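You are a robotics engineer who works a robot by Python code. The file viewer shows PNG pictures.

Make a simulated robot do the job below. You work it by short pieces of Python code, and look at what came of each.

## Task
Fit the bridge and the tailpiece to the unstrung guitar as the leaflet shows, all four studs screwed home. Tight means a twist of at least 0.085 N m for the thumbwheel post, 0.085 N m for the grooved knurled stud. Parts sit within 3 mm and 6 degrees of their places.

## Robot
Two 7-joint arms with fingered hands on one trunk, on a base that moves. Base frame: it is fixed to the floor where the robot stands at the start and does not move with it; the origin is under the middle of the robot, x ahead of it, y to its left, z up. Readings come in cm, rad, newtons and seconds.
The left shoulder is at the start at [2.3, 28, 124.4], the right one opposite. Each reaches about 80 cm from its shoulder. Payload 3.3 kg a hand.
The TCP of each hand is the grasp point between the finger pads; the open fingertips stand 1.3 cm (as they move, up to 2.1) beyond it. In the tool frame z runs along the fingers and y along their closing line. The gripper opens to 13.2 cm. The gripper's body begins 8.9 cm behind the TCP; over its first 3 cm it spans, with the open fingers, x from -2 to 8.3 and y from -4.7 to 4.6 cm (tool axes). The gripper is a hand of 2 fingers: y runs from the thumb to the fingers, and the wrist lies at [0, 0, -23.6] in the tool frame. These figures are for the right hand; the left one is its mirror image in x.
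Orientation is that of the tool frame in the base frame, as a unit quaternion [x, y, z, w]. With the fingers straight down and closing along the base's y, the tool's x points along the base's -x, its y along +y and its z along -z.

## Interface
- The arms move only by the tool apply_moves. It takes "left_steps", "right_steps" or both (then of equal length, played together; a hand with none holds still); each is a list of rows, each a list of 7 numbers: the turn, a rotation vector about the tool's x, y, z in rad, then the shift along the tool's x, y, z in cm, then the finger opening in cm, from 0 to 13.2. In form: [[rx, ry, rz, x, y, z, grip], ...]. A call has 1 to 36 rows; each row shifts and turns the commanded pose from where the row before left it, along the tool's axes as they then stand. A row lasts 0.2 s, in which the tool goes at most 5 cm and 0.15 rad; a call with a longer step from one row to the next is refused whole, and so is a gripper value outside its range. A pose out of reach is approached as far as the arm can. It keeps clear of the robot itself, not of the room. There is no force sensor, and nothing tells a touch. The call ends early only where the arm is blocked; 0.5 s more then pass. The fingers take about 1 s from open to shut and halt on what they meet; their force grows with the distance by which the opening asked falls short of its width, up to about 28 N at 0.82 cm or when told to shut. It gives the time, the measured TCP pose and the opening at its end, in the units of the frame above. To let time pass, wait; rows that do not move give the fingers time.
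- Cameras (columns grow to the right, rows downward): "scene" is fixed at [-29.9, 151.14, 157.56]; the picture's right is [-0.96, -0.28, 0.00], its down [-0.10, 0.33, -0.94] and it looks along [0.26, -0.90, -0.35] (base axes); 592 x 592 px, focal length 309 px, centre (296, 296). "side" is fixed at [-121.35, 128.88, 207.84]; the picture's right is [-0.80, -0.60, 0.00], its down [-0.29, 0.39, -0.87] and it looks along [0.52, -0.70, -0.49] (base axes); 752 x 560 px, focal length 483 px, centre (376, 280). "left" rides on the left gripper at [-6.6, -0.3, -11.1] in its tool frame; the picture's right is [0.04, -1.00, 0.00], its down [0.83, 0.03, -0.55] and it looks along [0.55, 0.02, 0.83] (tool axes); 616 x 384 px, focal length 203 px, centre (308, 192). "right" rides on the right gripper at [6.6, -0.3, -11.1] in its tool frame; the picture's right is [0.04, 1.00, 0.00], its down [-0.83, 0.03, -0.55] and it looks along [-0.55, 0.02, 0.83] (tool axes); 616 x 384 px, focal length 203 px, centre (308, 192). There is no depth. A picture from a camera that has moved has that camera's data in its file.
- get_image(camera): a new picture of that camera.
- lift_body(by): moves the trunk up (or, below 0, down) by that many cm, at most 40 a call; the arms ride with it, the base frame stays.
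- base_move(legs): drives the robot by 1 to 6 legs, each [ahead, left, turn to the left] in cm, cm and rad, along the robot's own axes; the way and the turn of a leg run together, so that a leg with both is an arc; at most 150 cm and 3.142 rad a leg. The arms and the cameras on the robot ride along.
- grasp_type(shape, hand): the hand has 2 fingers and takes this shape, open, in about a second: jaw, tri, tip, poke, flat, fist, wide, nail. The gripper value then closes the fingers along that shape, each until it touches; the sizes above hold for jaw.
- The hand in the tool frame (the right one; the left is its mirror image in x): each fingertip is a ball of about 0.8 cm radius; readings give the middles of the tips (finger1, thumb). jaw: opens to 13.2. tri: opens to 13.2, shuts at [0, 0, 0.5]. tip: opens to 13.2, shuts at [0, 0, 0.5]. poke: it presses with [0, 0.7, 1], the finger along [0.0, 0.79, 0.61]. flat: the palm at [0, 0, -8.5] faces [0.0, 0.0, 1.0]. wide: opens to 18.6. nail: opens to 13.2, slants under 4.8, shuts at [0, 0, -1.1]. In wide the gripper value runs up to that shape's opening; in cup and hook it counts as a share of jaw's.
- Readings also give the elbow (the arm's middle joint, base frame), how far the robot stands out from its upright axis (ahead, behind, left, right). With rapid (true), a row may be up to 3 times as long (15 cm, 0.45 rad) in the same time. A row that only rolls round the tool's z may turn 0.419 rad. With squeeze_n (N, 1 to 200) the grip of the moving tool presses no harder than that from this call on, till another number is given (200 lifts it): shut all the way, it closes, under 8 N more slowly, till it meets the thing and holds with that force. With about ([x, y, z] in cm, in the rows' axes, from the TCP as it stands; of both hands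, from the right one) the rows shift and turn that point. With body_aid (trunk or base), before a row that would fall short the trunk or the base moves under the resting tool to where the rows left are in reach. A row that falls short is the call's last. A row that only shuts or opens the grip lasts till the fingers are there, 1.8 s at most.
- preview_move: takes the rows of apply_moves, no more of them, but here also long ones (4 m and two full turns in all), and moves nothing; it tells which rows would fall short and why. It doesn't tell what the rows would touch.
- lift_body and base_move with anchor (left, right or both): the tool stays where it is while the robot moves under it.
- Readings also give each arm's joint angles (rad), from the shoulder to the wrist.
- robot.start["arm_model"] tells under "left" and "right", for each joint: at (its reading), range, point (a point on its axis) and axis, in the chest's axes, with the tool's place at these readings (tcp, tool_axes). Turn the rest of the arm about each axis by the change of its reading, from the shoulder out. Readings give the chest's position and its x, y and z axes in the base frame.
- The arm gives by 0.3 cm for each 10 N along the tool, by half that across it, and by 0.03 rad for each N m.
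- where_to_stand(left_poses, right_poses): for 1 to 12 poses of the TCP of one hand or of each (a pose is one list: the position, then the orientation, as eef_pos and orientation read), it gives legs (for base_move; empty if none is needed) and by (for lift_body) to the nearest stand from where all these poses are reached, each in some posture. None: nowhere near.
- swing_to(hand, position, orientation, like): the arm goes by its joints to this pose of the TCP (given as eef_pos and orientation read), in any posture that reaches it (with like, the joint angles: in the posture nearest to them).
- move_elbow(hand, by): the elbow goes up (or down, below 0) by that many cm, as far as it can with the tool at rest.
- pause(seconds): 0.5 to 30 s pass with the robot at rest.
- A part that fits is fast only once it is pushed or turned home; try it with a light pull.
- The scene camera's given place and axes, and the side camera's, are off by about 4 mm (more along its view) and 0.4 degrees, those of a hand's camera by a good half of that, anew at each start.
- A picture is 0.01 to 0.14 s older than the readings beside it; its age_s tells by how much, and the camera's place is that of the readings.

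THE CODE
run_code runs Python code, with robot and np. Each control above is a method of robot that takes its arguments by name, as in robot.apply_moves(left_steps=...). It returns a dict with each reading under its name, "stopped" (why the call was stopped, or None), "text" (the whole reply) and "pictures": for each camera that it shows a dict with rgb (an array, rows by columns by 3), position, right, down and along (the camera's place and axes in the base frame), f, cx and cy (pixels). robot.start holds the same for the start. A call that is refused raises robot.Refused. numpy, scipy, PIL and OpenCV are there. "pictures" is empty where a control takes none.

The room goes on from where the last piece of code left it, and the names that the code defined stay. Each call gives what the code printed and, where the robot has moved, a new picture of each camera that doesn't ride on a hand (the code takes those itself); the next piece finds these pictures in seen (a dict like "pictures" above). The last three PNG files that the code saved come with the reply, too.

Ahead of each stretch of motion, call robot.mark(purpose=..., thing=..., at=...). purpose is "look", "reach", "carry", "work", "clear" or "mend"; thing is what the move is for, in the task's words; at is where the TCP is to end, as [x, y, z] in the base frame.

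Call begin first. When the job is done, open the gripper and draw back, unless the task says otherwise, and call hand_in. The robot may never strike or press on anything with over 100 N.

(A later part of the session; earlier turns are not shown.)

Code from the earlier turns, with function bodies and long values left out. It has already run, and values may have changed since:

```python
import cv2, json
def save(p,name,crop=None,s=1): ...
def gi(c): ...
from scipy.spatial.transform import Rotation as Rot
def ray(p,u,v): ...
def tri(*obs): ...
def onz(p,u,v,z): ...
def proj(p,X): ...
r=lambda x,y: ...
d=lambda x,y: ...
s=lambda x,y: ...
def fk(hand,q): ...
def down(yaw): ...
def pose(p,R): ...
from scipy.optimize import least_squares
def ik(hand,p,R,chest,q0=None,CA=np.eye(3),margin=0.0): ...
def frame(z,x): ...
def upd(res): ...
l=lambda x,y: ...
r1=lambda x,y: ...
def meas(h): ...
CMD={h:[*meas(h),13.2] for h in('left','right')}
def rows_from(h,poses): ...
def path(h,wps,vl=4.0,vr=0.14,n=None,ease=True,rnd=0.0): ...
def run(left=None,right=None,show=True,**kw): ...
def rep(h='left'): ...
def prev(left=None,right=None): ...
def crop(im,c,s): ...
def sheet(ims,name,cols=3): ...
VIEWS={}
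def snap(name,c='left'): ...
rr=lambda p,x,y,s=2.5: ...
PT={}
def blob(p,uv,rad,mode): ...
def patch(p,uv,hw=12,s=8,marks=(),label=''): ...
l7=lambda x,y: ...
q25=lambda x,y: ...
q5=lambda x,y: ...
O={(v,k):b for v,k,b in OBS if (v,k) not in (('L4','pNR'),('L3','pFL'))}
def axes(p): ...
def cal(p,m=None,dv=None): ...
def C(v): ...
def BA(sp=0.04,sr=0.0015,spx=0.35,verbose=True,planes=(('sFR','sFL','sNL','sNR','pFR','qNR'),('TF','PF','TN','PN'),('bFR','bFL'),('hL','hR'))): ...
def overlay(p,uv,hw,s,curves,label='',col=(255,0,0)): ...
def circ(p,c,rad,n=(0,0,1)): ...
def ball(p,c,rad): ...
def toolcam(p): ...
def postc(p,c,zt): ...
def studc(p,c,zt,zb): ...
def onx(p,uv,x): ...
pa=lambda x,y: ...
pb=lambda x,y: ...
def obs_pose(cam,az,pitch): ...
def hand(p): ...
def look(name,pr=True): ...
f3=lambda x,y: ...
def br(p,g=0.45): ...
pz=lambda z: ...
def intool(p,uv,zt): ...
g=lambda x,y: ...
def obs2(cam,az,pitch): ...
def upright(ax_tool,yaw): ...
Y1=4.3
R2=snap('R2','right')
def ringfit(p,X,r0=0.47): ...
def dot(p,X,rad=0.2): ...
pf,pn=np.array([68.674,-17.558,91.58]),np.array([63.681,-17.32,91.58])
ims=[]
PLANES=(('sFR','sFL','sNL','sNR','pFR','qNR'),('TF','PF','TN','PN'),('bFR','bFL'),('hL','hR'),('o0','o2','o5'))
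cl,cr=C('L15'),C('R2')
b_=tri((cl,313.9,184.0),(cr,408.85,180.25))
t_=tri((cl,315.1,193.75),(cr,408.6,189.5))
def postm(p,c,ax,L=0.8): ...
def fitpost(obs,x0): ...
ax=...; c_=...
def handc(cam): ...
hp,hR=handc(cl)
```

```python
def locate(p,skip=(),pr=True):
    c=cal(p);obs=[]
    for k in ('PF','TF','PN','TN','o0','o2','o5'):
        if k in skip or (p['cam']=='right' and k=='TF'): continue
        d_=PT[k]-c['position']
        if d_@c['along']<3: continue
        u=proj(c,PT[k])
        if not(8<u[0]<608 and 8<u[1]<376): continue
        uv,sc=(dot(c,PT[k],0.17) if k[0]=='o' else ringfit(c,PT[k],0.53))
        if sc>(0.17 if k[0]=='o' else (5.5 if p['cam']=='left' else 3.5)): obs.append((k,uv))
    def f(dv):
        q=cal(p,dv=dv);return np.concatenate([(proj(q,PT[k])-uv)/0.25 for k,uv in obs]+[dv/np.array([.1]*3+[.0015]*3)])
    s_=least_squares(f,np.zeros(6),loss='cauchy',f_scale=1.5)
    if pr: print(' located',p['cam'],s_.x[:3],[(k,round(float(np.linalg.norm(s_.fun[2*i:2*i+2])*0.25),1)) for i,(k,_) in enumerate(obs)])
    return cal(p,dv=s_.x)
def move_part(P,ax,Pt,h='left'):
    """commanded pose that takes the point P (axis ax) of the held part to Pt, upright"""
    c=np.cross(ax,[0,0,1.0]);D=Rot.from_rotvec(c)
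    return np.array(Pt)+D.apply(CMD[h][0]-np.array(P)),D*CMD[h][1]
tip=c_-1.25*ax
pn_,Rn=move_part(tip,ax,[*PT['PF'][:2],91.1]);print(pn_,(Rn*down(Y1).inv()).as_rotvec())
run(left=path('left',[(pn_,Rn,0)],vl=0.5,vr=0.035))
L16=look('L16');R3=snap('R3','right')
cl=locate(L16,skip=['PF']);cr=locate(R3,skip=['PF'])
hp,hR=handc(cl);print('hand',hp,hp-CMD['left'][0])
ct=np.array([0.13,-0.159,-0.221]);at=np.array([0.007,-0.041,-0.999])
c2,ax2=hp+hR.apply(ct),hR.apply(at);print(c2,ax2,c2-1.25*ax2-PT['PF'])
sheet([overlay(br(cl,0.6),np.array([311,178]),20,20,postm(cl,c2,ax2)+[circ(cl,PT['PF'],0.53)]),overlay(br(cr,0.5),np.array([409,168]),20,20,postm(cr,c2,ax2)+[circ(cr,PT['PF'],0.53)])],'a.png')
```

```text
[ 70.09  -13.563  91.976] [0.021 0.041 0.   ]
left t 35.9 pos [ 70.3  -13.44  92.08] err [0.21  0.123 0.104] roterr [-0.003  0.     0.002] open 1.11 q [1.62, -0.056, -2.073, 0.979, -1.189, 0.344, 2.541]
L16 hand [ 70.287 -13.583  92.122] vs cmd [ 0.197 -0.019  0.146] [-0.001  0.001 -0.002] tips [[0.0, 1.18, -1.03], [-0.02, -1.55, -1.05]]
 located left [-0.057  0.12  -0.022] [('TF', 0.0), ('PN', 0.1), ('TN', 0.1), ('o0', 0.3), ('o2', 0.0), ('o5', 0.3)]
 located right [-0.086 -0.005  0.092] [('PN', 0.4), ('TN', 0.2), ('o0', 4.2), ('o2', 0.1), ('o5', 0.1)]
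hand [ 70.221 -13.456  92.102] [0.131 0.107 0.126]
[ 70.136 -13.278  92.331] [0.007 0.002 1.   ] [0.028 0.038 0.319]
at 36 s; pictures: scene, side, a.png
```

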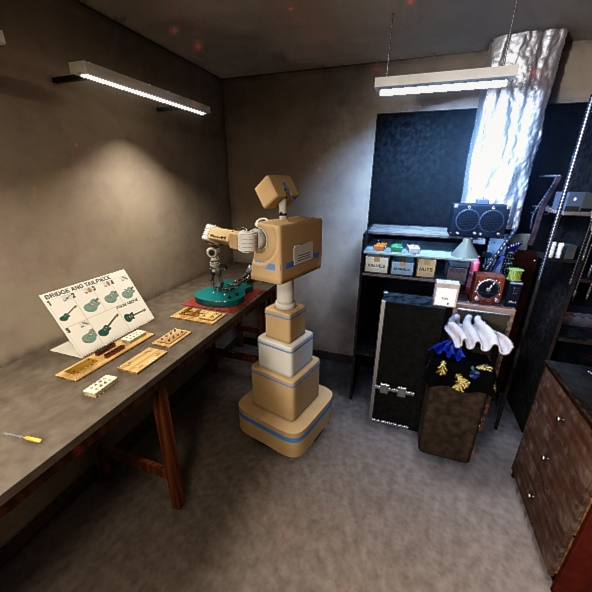

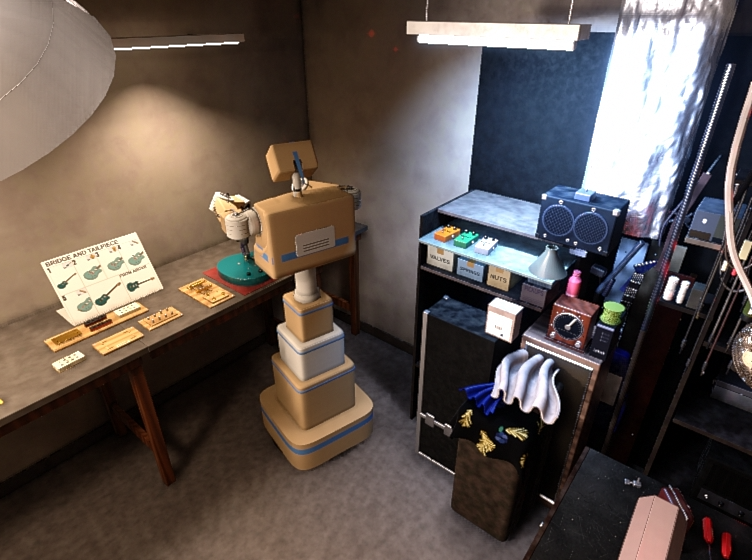

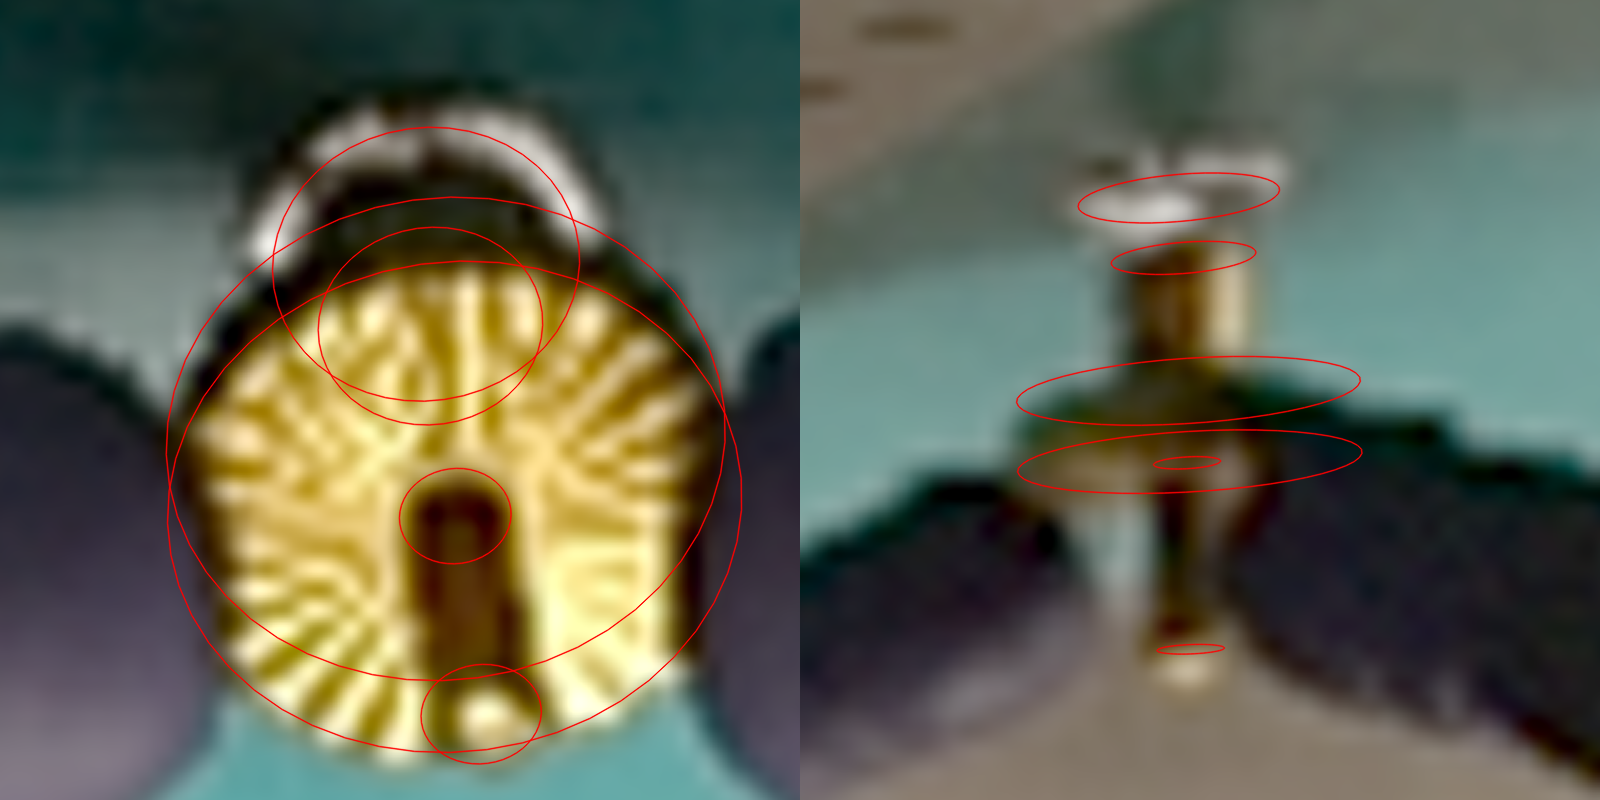

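```python
def show2(name,key,model,zc=0.9,hw=20,s=20,skip=(),world=None):
    L_=look(name);R_=snap(name+'r','right')
    cl=locate(L_,skip=[key,*skip]);cr=locate(R_,skip=[key,'o0',*skip])
    hp,hR=handc(cl);print('hand',hp,hp-CMD['left'][0])
    c2,ax2=(hp+hR.apply(ct),hR.apply(at)) if world is None else (np.array(world),np.array([0,0,1.]))
    print('part',c2,ax2,'rel',c2-PT[key])
    sheet([overlay(br(c,g_),proj(c,PT[key]+[0,0,zc]).round(),hw,s,model(c,c2,ax2)+[circ(c,PT[key],0.53)],label=str(proj(c,PT[key]+[0,0,zc]).round())) for c,g_ in((cl,0.6),(cr,0.5))],'a.png')
    return cl,cr,hp,hR
run(left=path('left',[(pn_+[-0.03,-0.04,-0.2],Rn,0),(pn_+[-0.03,-0.04,-0.8],Rn,0)],vl=0.3))
cl,cr,hp,hR=show2('L17','PF',postm)
```

```text
left t 37.2 pos [ 70.22 -13.54  91.47] err [0.16  0.063 0.294] roterr [-0.003  0.     0.002] open 1.12 q [1.604, -0.065, -2.082, 0.96, -1.178, 0.34, 2.534]
L17 hand [ 70.329 -13.655  91.364] vs cmd [ 0.269 -0.051  0.187] [-0.002  0.001 -0.002] tips [[0.0, 1.18, -1.03], [-0.02, -1.55, -1.05]]
 located left [-0.108  0.12   0.065] [('TF', 0.1), ('PN', 0.4), ('TN', 0.1), ('o0', 0.0), ('o2', 0.6), ('o5', 0.5)]
 located right [-0.099  0.001  0.095] [('PN', 0.1), ('TN', 0.2), ('o2', 0.2), ('o5', 0.0)]
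hand [ 70.182 -13.51   91.435] [0.122 0.093 0.259]
part [ 70.097 -13.332  91.663] [0.008 0.003 1.   ] rel [-0.003 -0.014  0.902]
at 37 s; pictures: scene, side, a.png
```

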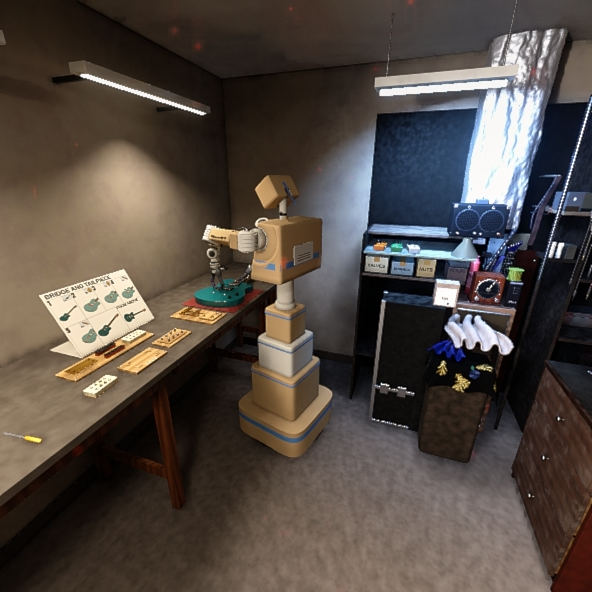

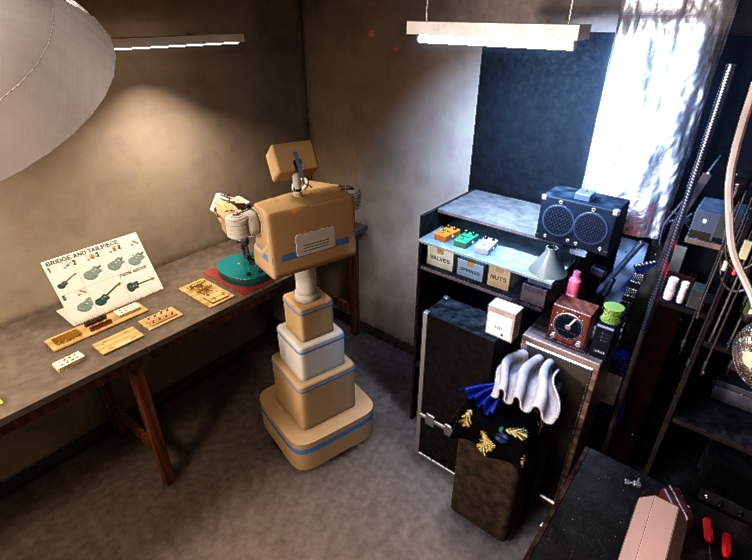

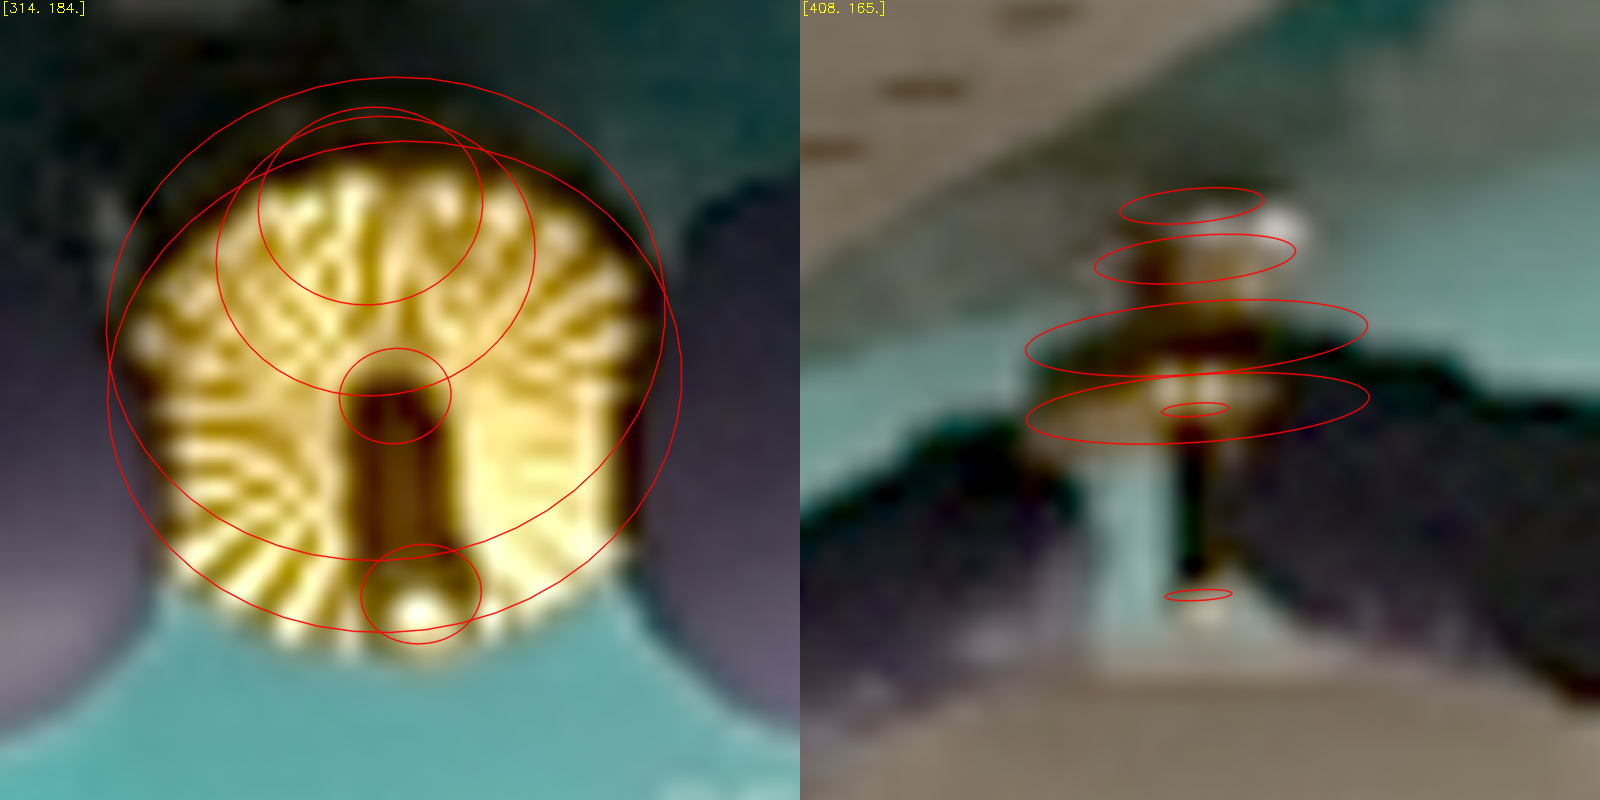

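```python
def turn_path(axis_xy,dyaw,dz,grip,step=0.14,level=False,h='left'):
    p,R,_=CMD[h];n=int(np.ceil(abs(dyaw)/step))+1
    w=np.ones(n);w[0]=w[-1]=0.5;ts=np.cumsum(w)/w.sum();out=[]
    a=np.array([*axis_xy,p[2]])
    lev=np.cross(R.apply([0,0,1]),[0,0,-1.0]) if level else np.zeros(3)
    for t in ts:
        D=Rot.from_euler('z',dyaw*t)*Rot.from_rotvec(lev*t)
        out.append((a+D.apply(p-a)+[0,0,dz*t],D*R,grip))
    return out
AXY=PT['PF'][:2]-np.array([0.12,0.09])
robot.mark(purpose='work',thing='thumbwheel post',at=[70.1,-13.3,91.2])
run(left=turn_path(AXY,-np.pi,-0.12,0,level=True))
cl,cr,hp,hR=show2('L18','PF',postm,world=PT['PF']+[0,0,0.9])
```

```text
left t 42.4 pos [ 70.11 -13.14  91.22] err [0.209 0.074 0.156] roterr [-0.004 -0.008  0.006] open 1.17 q [1.7, -0.021, -2.222, 1.192, -0.986, 0.332, -0.4]
L18 hand [ 70.143 -13.167  91.307] vs cmd [0.241 0.048 0.243] [-0.005 -0.008  0.004] tips [[-0.04, 1.33, -1.17], [0.02, -1.52, -1.14]]
 located left [-0.069 -0.017  0.005] [('TF', 0.2), ('TN', 0.7), ('o0', 0.2), ('o2', 0.2), ('o5', 0.0)]
 located right [ 0.029  0.057 -0.05 ] [('PN', 0.2), ('TN', 0.1), ('o2', 0.1), ('o5', 0.2)]
hand [ 70.072 -13.185  91.313] [0.17  0.029 0.249]
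part [ 70.101 -13.319  91.661] [0. 0. 1.] rel [0.  0.  0.9]
at 42 s; pictures: scene, side, a.png
```

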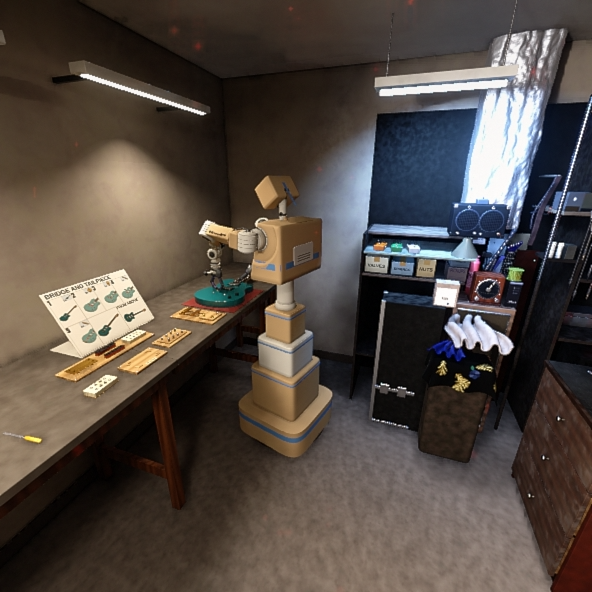

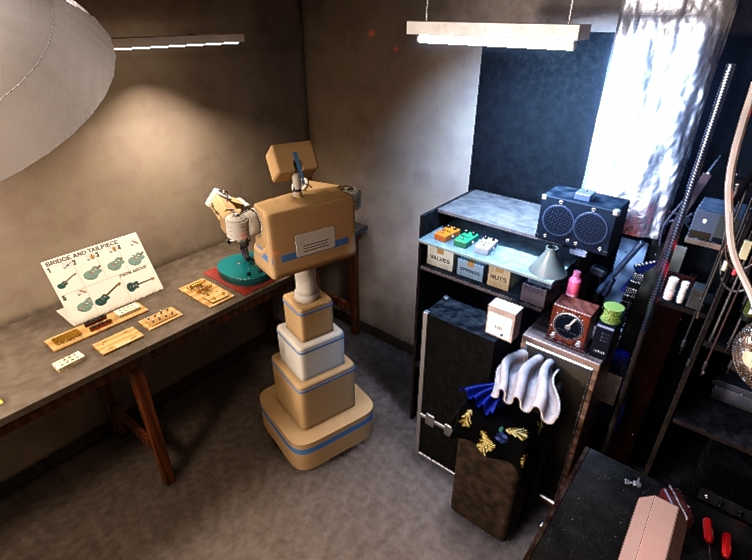

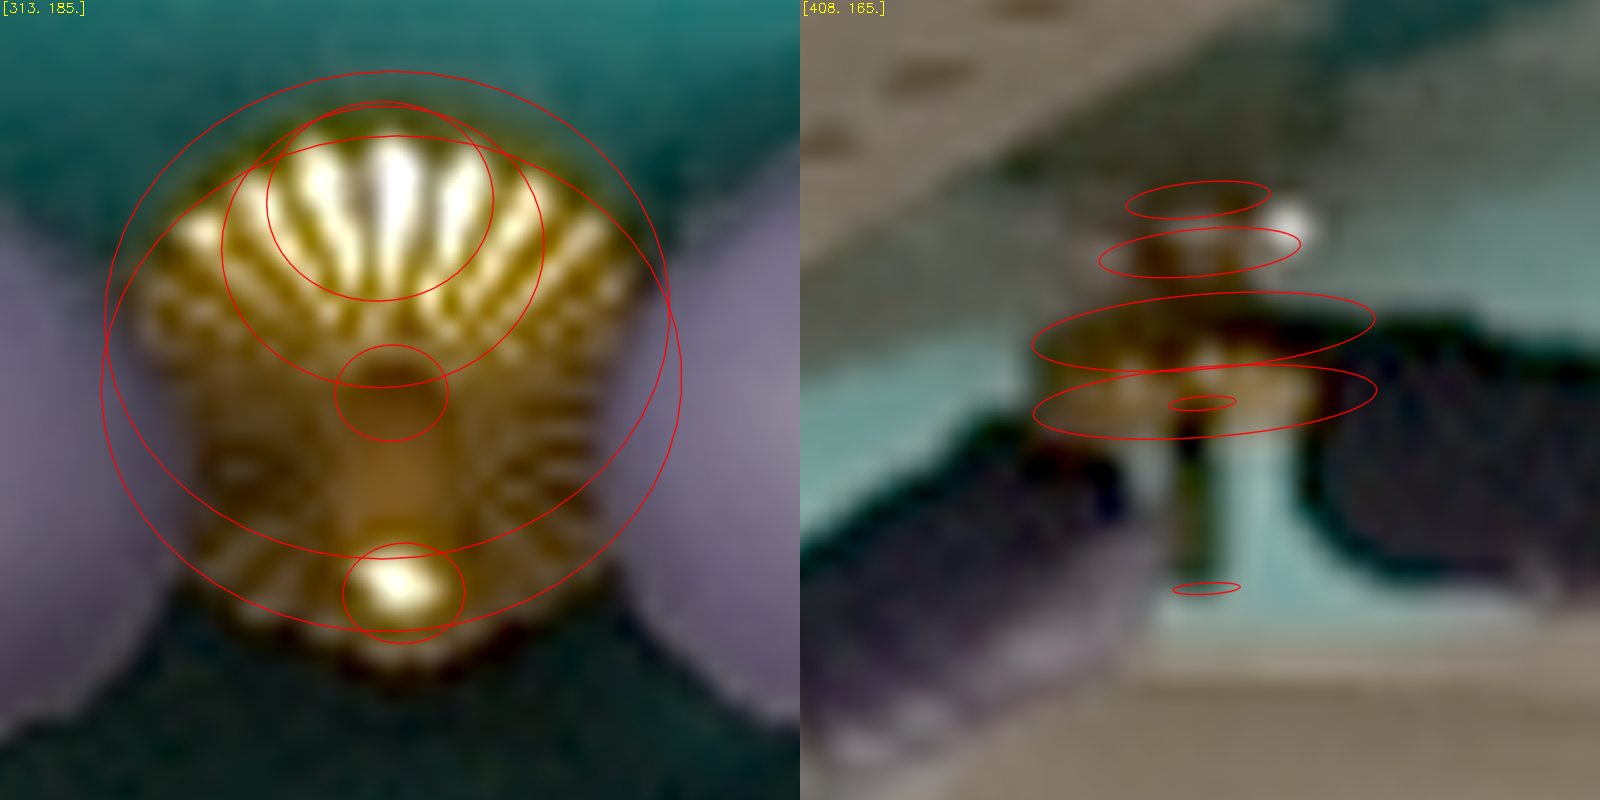

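```python
AXY=PT['PF'][:2]-np.array([0.15,0.05])
run(left=turn_path(AXY,-2.4,-0.12,0))
cl,cr,hp,hR=show2('L19','PF',postm,world=PT['PF']+[0,0,0.8])
```

```text
left t 46.5 pos [ 70.33 -13.37  91.41] err [0.239 0.08  0.466] roterr [-0.003 -0.005  0.006] open 1.19 q [1.728, -0.065, -2.328, 1.18, -0.883, 0.403, -2.742]
L19 hand [ 70.247 -13.604  91.232] vs cmd [ 0.155 -0.154  0.288] [-0.004 -0.002  0.005] tips [[-0.04, 1.33, -1.17], [0.03, -1.49, -1.13]]
 located left [-0.049  0.149  0.012] [('TF', 0.0), ('TN', 0.2), ('o0', 0.5), ('o2', 0.4), ('o5', 0.2)]
 located right [ 0.01  -0.027 -0.012] [('PN', 0.2), ('TN', 0.2), ('o2', 0.3), ('o5', 0.1)]
hand [ 70.189 -13.455  91.245] [ 0.098 -0.006  0.301]
part [ 70.101 -13.319  91.561] [0. 0. 1.] rel [0.  0.  0.8]
at 47 s; pictures: scene, side, a.png
```

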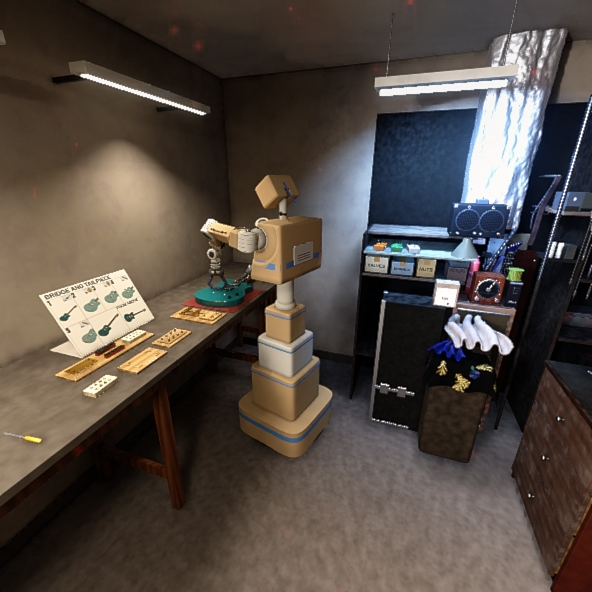

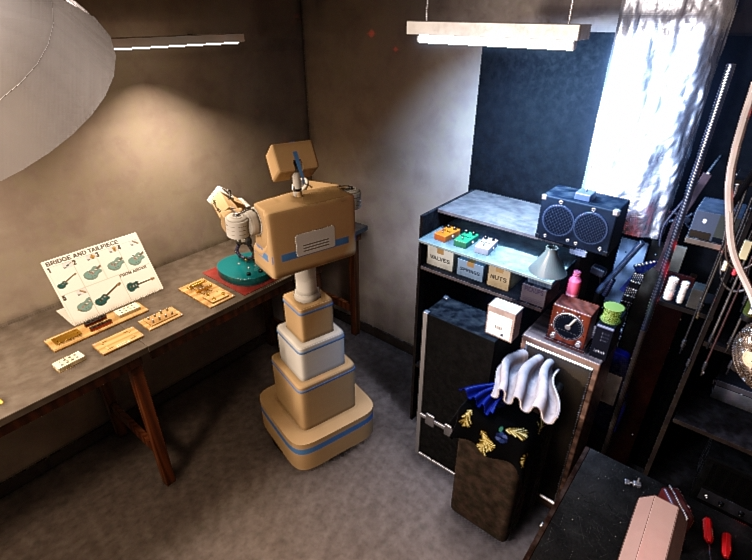

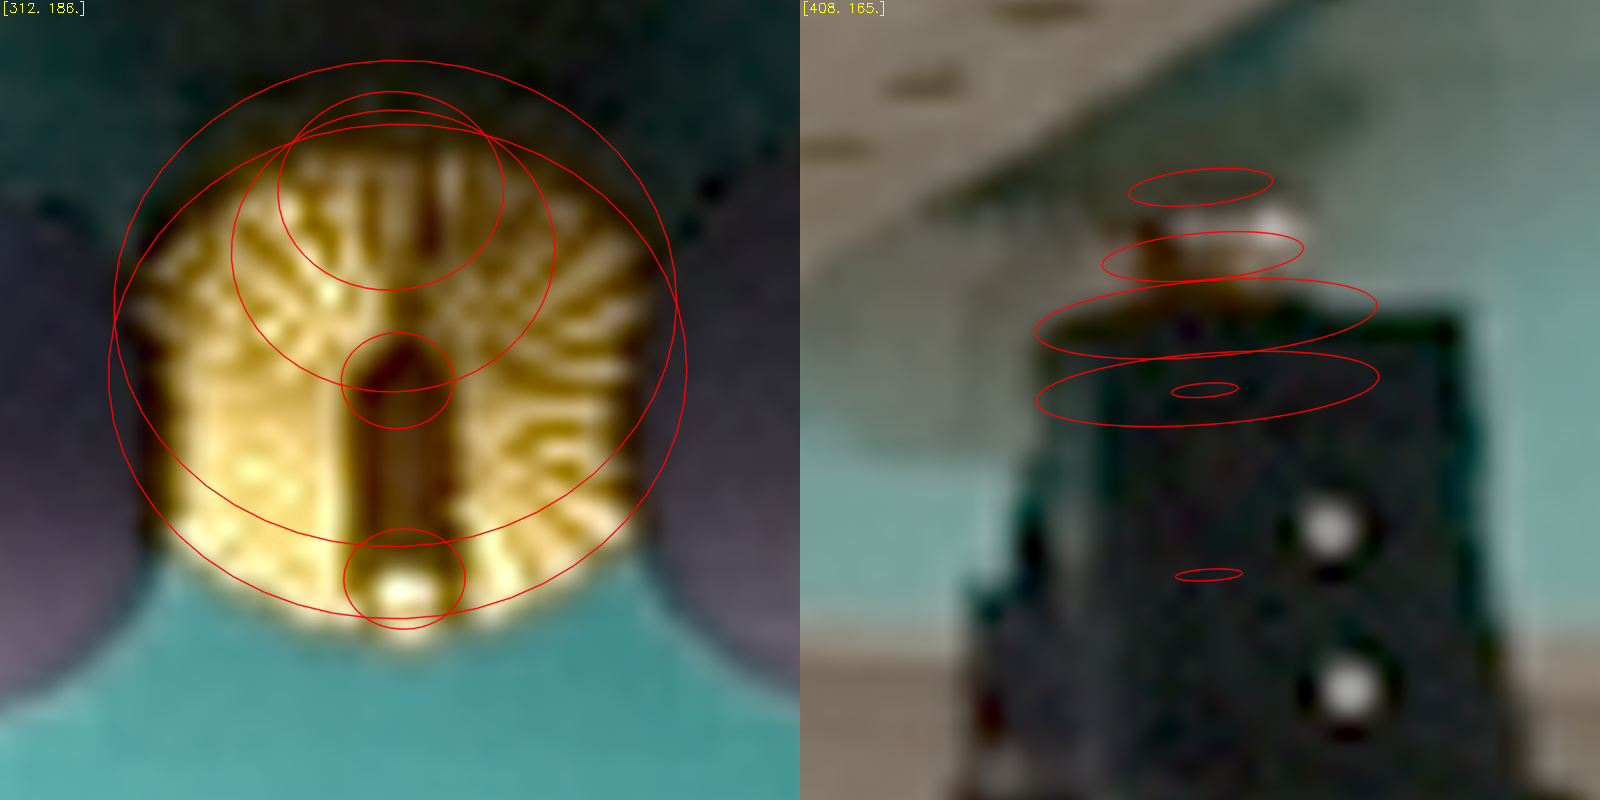

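```python
def yaw_of(R):
    x=R.apply([1,0,0]);return np.arctan2(-x[1],-x[0])
YAW=Y1-np.pi-2.4;print(YAW,yaw_of(CMD['left'][1]))
def roll(p,y0,y1,grip,step=0.38):
    n=int(np.ceil(abs(y1-y0)/step))+1;w=np.ones(n);w[0]=w[-1]=0.5
    return [(np.array(p,float),down(y0+(y1-y0)*t),grip) for t in np.cumsum(w)/w.sum()]
_rows_from=rows_from
def rows_from(h,poses):
    rows=_rows_from(h,poses)
    for r_ in rows:
        for i in range(6):
            if abs(r_[i])<1e-7: r_[i]=0.0
    return rows
YAW=yaw_of(CMD['left'][1])
AXY=PT['PF'][:2]-np.array([0.13,0.03])
pA=np.array([*AXY,91.05])
pl=[(CMD['left'][0],CMD['left'][1],2.3),(pA,down(YAW),2.3)]+roll(pA,YAW,4.45,2.3)
run(left=pl);YAW=4.45
cl,cr,hp,hR=show2('L20','PF',postm,world=PT['PF']+[0,0,0.88],hw=32,s=12)
```

```text
-1.2415926535897932 -1.2413741742910023
left t 51.2 pos [ 70.01 -13.41  91.19] err [ 0.039 -0.061  0.14 ] roterr [-0.002 -0.007  0.009] open 2.28 q [1.51, 0.026, -1.81, 1.025, -1.325, 0.056, 2.632]
L20 hand [ 70.148 -13.395  90.997] vs cmd [ 0.177 -0.047 -0.053] [-0.002 -0.006  0.005] tips [[0.06, 1.98, -1.12], [0.01, -1.97, -1.17]]
 located left [-0.119  0.114  0.118] [('TF', 0.2), ('PN', 0.3), ('o0', 0.2), ('o2', 0.3), ('o5', 0.7)]
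 located right [ 0.011 -0.011 -0.01 ] [('PN', 0.3), ('TN', 0.2), ('o2', 0.2), ('o5', 0.1)]
hand [ 70.013 -13.271  91.119] [0.042 0.078 0.069]
part [ 70.101 -13.319  91.641] [0. 0. 1.] rel [0.   0.   0.88]
at 51 s; pictures: scene, side, a.png
```

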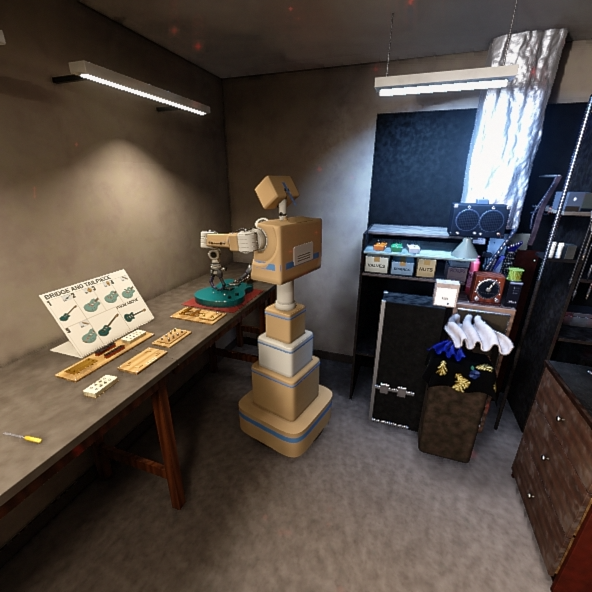

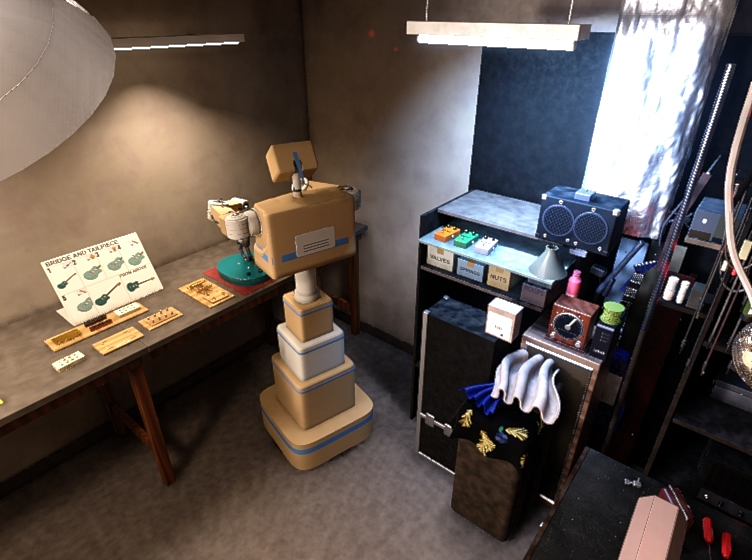

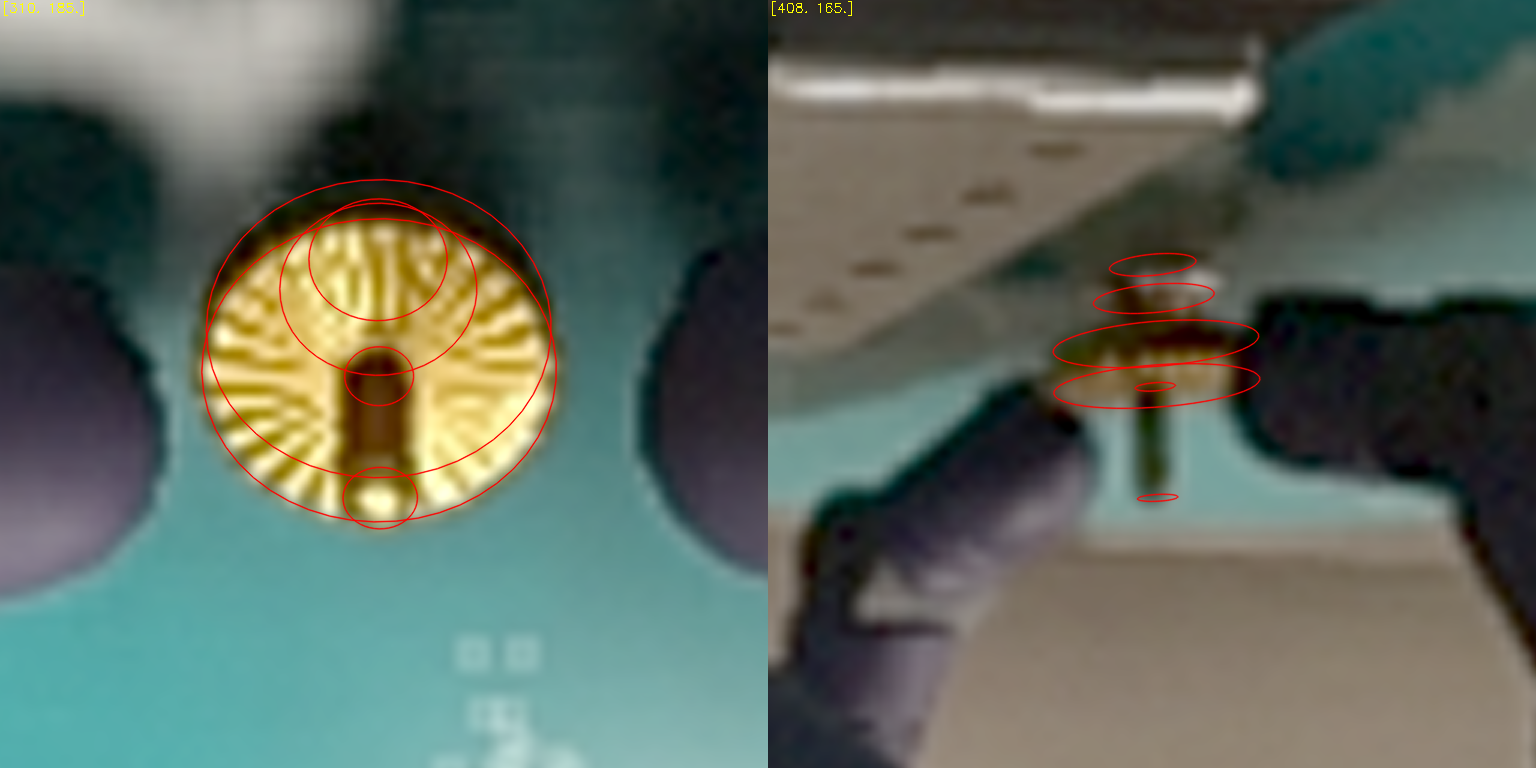

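```python
pA=pA+[0.05,-0.02,0.02]
run(left=[(pA,down(YAW),0)],squeeze_n=10)
run(left=roll(pA,YAW,-1.25,0,step=0.3));YAW=-1.25
cl,cr,hp,hR=show2('L21','PF',postm,world=PT['PF']+[0,0,0.7],hw=32,s=12)
```

```text
left t 52.3 pos [ 70.09 -13.36  91.16] err [0.069 0.009 0.09 ] roterr [-0.002 -0.007  0.006] open 1.42 q [1.511, 0.021, -1.812, 1.014, -1.325, 0.059, 2.625]
left t 56.8 pos [ 70.08 -13.31  91.12] err [0.059 0.059 0.05 ] roterr [ 0.    -0.003  0.   ] open 1.21 q [1.745, -0.079, -2.377, 1.204, -0.833, 0.419, -2.714]
L21 hand [ 70.179 -13.374  91.097] vs cmd [ 0.158 -0.005  0.027] [ 0.002 -0.003 -0.001] tips [[0.02, 1.35, -1.07], [0.06, -1.49, -1.18]]
 located left [-0.054  0.055  0.057] [('TF', 0.2), ('TN', 0.1), ('o0', 0.6), ('o2', 0.4), ('o5', 0.1)]
 located right [-0.012  0.011  0.046] [('PN', 0.1), ('TN', 0.2), ('o2', 0.5), ('o5', 0.2)]
hand [ 70.122 -13.322  91.153] [0.102 0.047 0.083]
part [ 70.101 -13.319  91.461] [0. 0. 1.] rel [0.  0.  0.7]
at 57 s; pictures: scene, side, a.png
```

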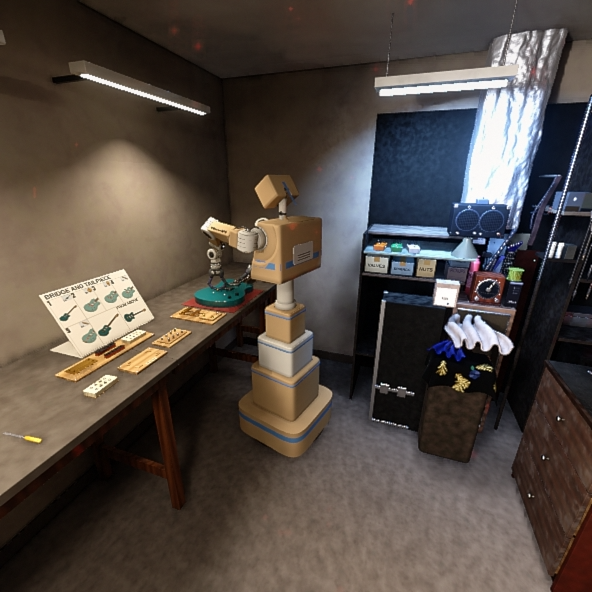

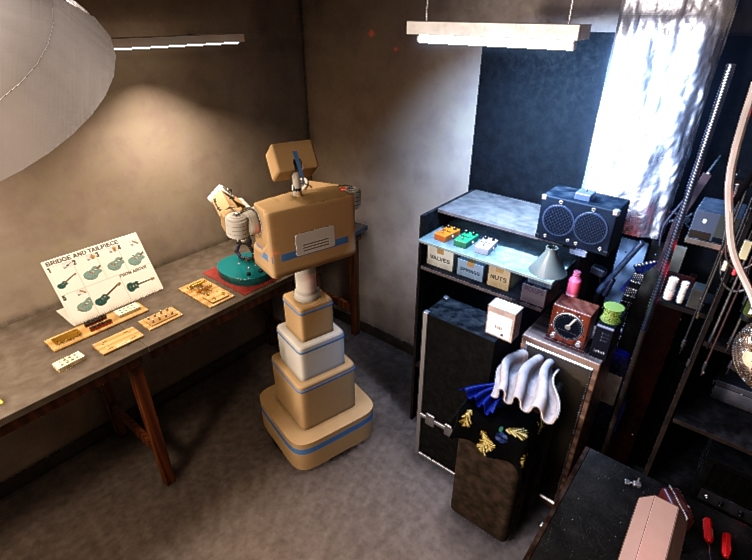

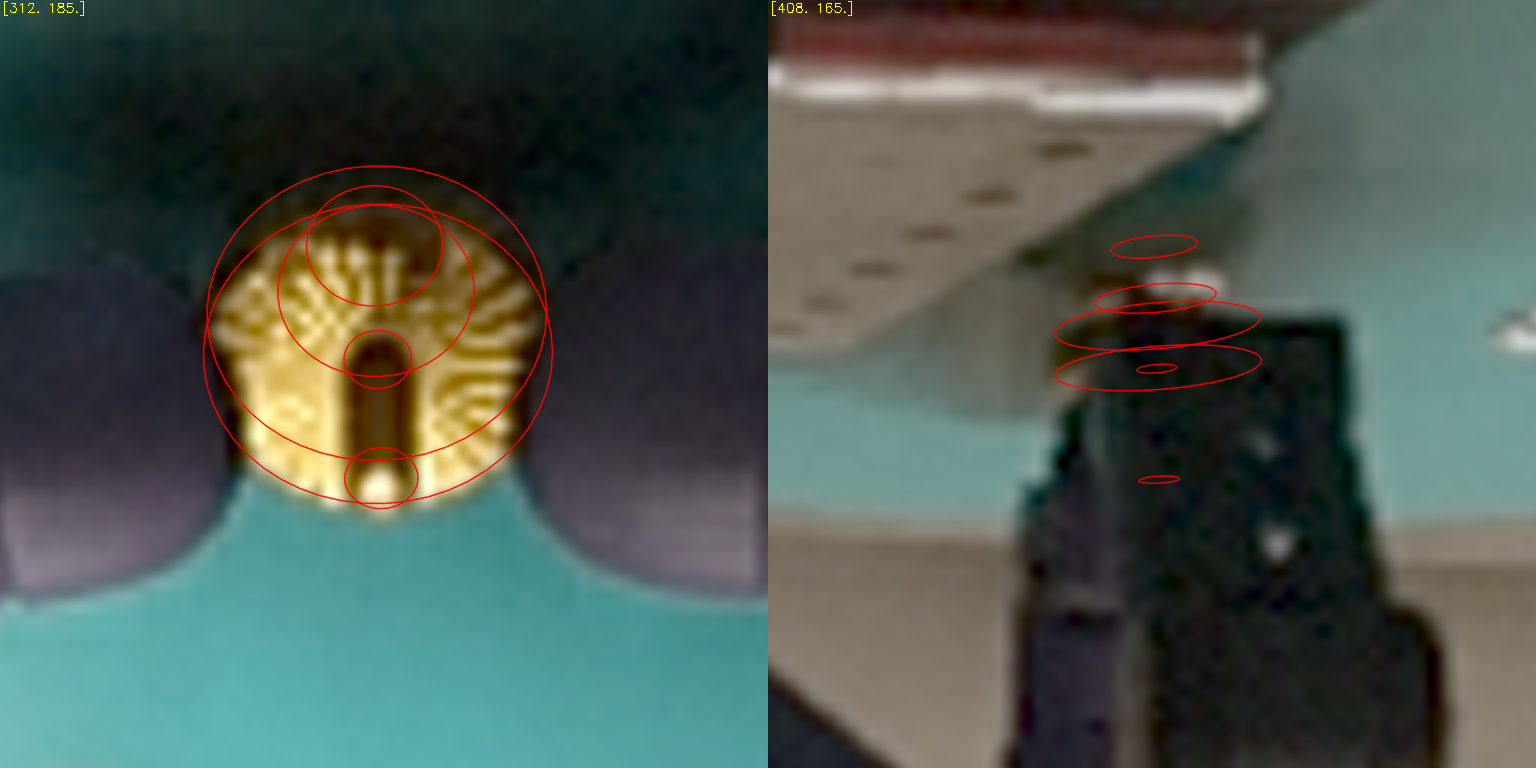

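```python
def back(p,y1=4.45,g=2.3):
    global YAW
    run(left=[(CMD['left'][0],CMD['left'][1],g),(np.array(p),down(YAW),g)]+roll(p,YAW,y1,g,step=0.41),show=False);YAW=y1
def stroke(p,y1=-1.25,sq=10,step=0.3):
    global YAW
    run(left=[(np.array(p),down(YAW),0)],squeeze_n=sq,show=False)
    run(left=roll(p,YAW,y1,0,step=step));YAW=y1
from scipy.ndimage import map_coordinates as mc
def profile(c,key,zs,off=0.0):
    """brightness along the part's axis as seen in a picture"""
    P=np.array([proj(c,PT[key]+[0,0,z]) for z in zs]);g_=c['rgb'].astype(float).mean(2)
    return np.mean([mc(g_,[P[:,1]-0.5,P[:,0]-0.5+o+off],order=1) for o in(-0.5,0,0.5)],0)
pA=pA+[0,0,-0.1]
back(pA)
cl,cr,hp,hR=show2('L22','PF',postm,world=PT['PF']+[0,0,0.76],hw=32,s=12)
zs=np.arange(1.3,2.4,0.1)
print(zs)
for v in('L20r','L22r'): print(profile(locate(VIEWS[v],skip=['PF','o0'],pr=False),'PF',zs).round())
```

```text
L22 hand [ 70.178 -13.464  90.959] vs cmd [ 0.158 -0.095 -0.011] [-0.    -0.005  0.004] tips [[0.03, 1.89, -1.09], [0.01, -2.01, -1.22]]
 located left [-0.089  0.129 -0.004] [('TF', 0.1), ('PN', 0.1), ('o0', 0.5), ('o2', 0.2), ('o5', 0.3)]
 located right [-0.004  0.039  0.036] [('PN', 0.3), ('TN', 0.1), ('o2', 0.1), ('o5', 0.3)]
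hand [ 70.08  -13.327  90.958] [ 0.059  0.042 -0.012]
part [ 70.101 -13.319  91.521] [0. 0. 1.] rel [0.   0.   0.76]
[1.3 1.4 1.5 1.6 1.7 1.8 1.9 2.  2.1 2.2 2.3]
[13. 14. 16. 13. 13. 19. 31. 49. 78. 81. 76.]
[ 11.  12.   9.   8.  35.  85. 118.  87.  77.  76.  73.]
at 61 s; pictures: scene, side, a.png
```

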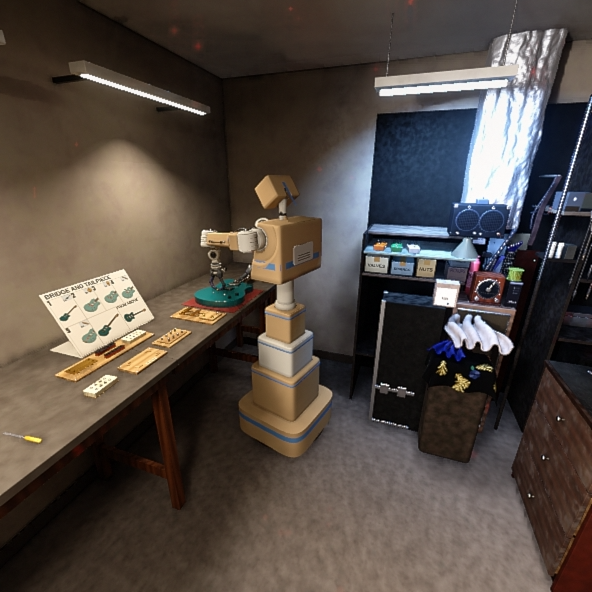

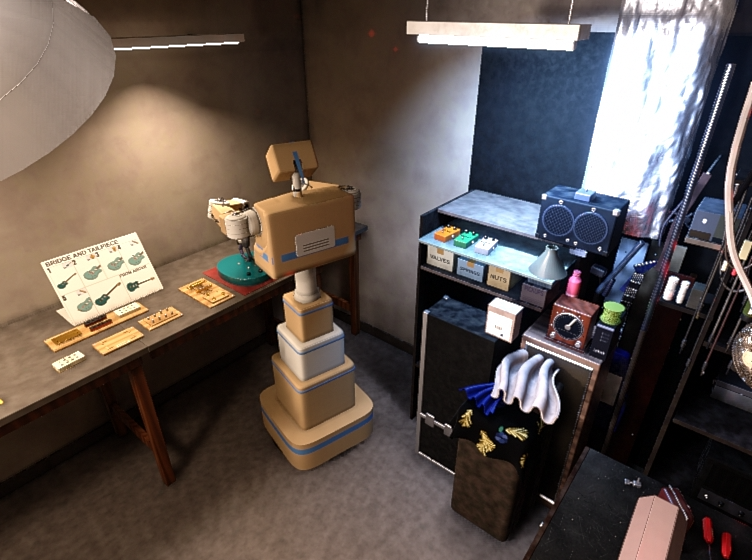

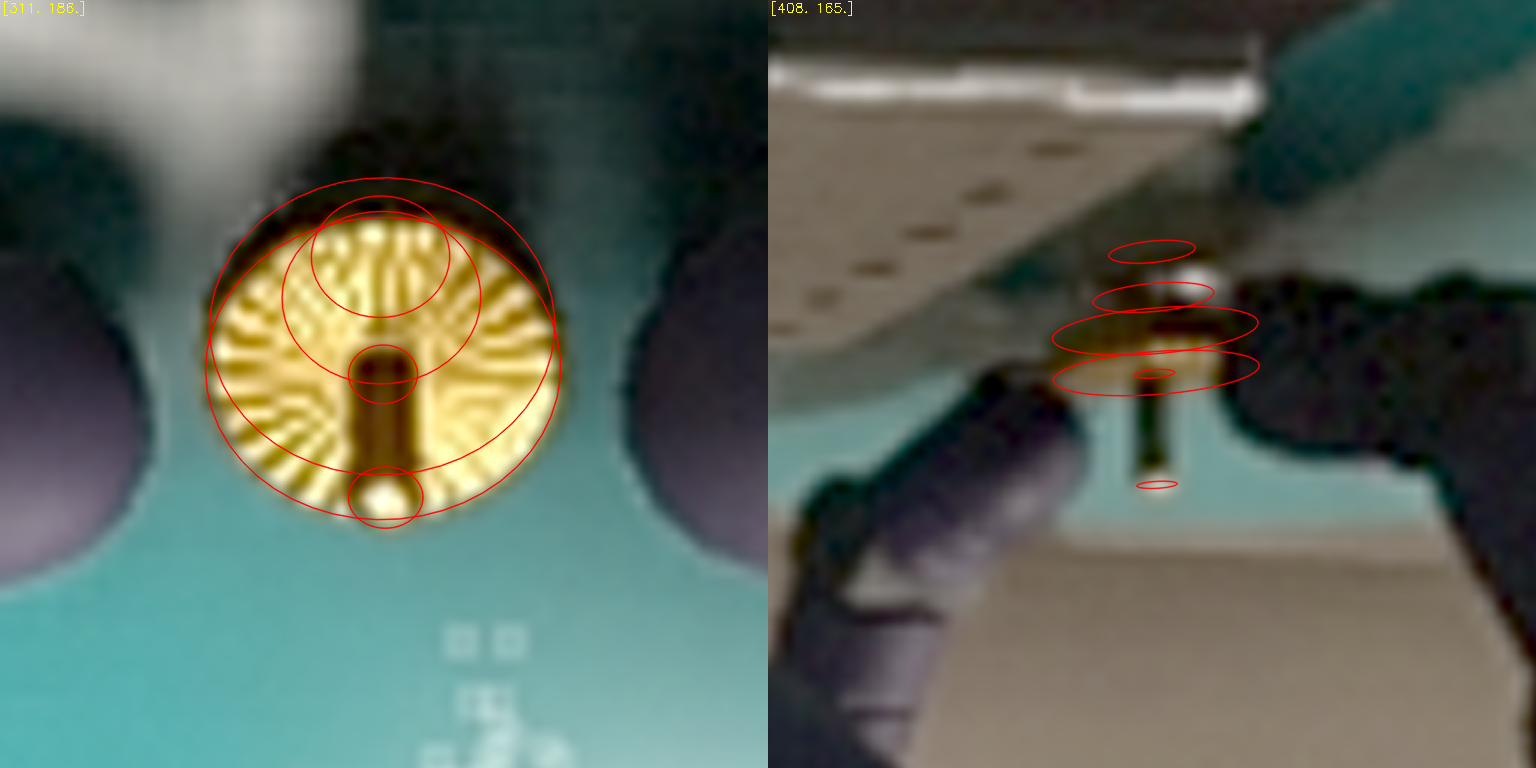

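```python
pA=pA+[0.02,0,0.05]
stroke(pA)
Lx=look('L23')
back(pA)
cl,cr,hp,hR=show2('L24','PF',postm,world=PT['PF']+[0,0,0.66],hw=32,s=12)
print(profile(cr,'PF',zs).round())
```

```text
left t 66.7 pos [ 70.26 -13.34  91.05] err [0.219 0.029 0.03 ] roterr [0.003 0.    0.   ] open 1.13 q [1.744, -0.08, -2.374, 1.196, -0.84, 0.424, -2.721]
L23 hand [ 70.202 -13.309  90.94 ] vs cmd [ 0.161  0.06  -0.08 ] [ 0.003  0.    -0.002] tips [[-0.03, 1.32, -1.07], [0.03, -1.5, -1.09]]
L24 hand [ 70.238 -13.529  90.842] vs cmd [ 0.198 -0.16  -0.178] [-0.001  0.001  0.002] tips [[0.06, 1.9, -1.01], [0.0, -2.05, -1.13]]
 located left [-0.113  0.163  0.105] [('TF', 0.9), ('PN', 1.4), ('o0', 0.2), ('o2', 0.5), ('o5', 0.3)]
 located right [-0.006  0.015  0.044] [('PN', 0.1), ('TN', 0.1), ('o2', 0.3), ('o5', 0.2)]
hand [ 70.116 -13.349  90.955] [ 0.076  0.019 -0.065]
part [ 70.101 -13.319  91.421] [0. 0. 1.] rel [0.   0.   0.66]
[ 10.  10.   9.  45.  99. 106.  85.  79.  80.  79.  74.]
at 71 s; pictures: scene, side, a.png
```

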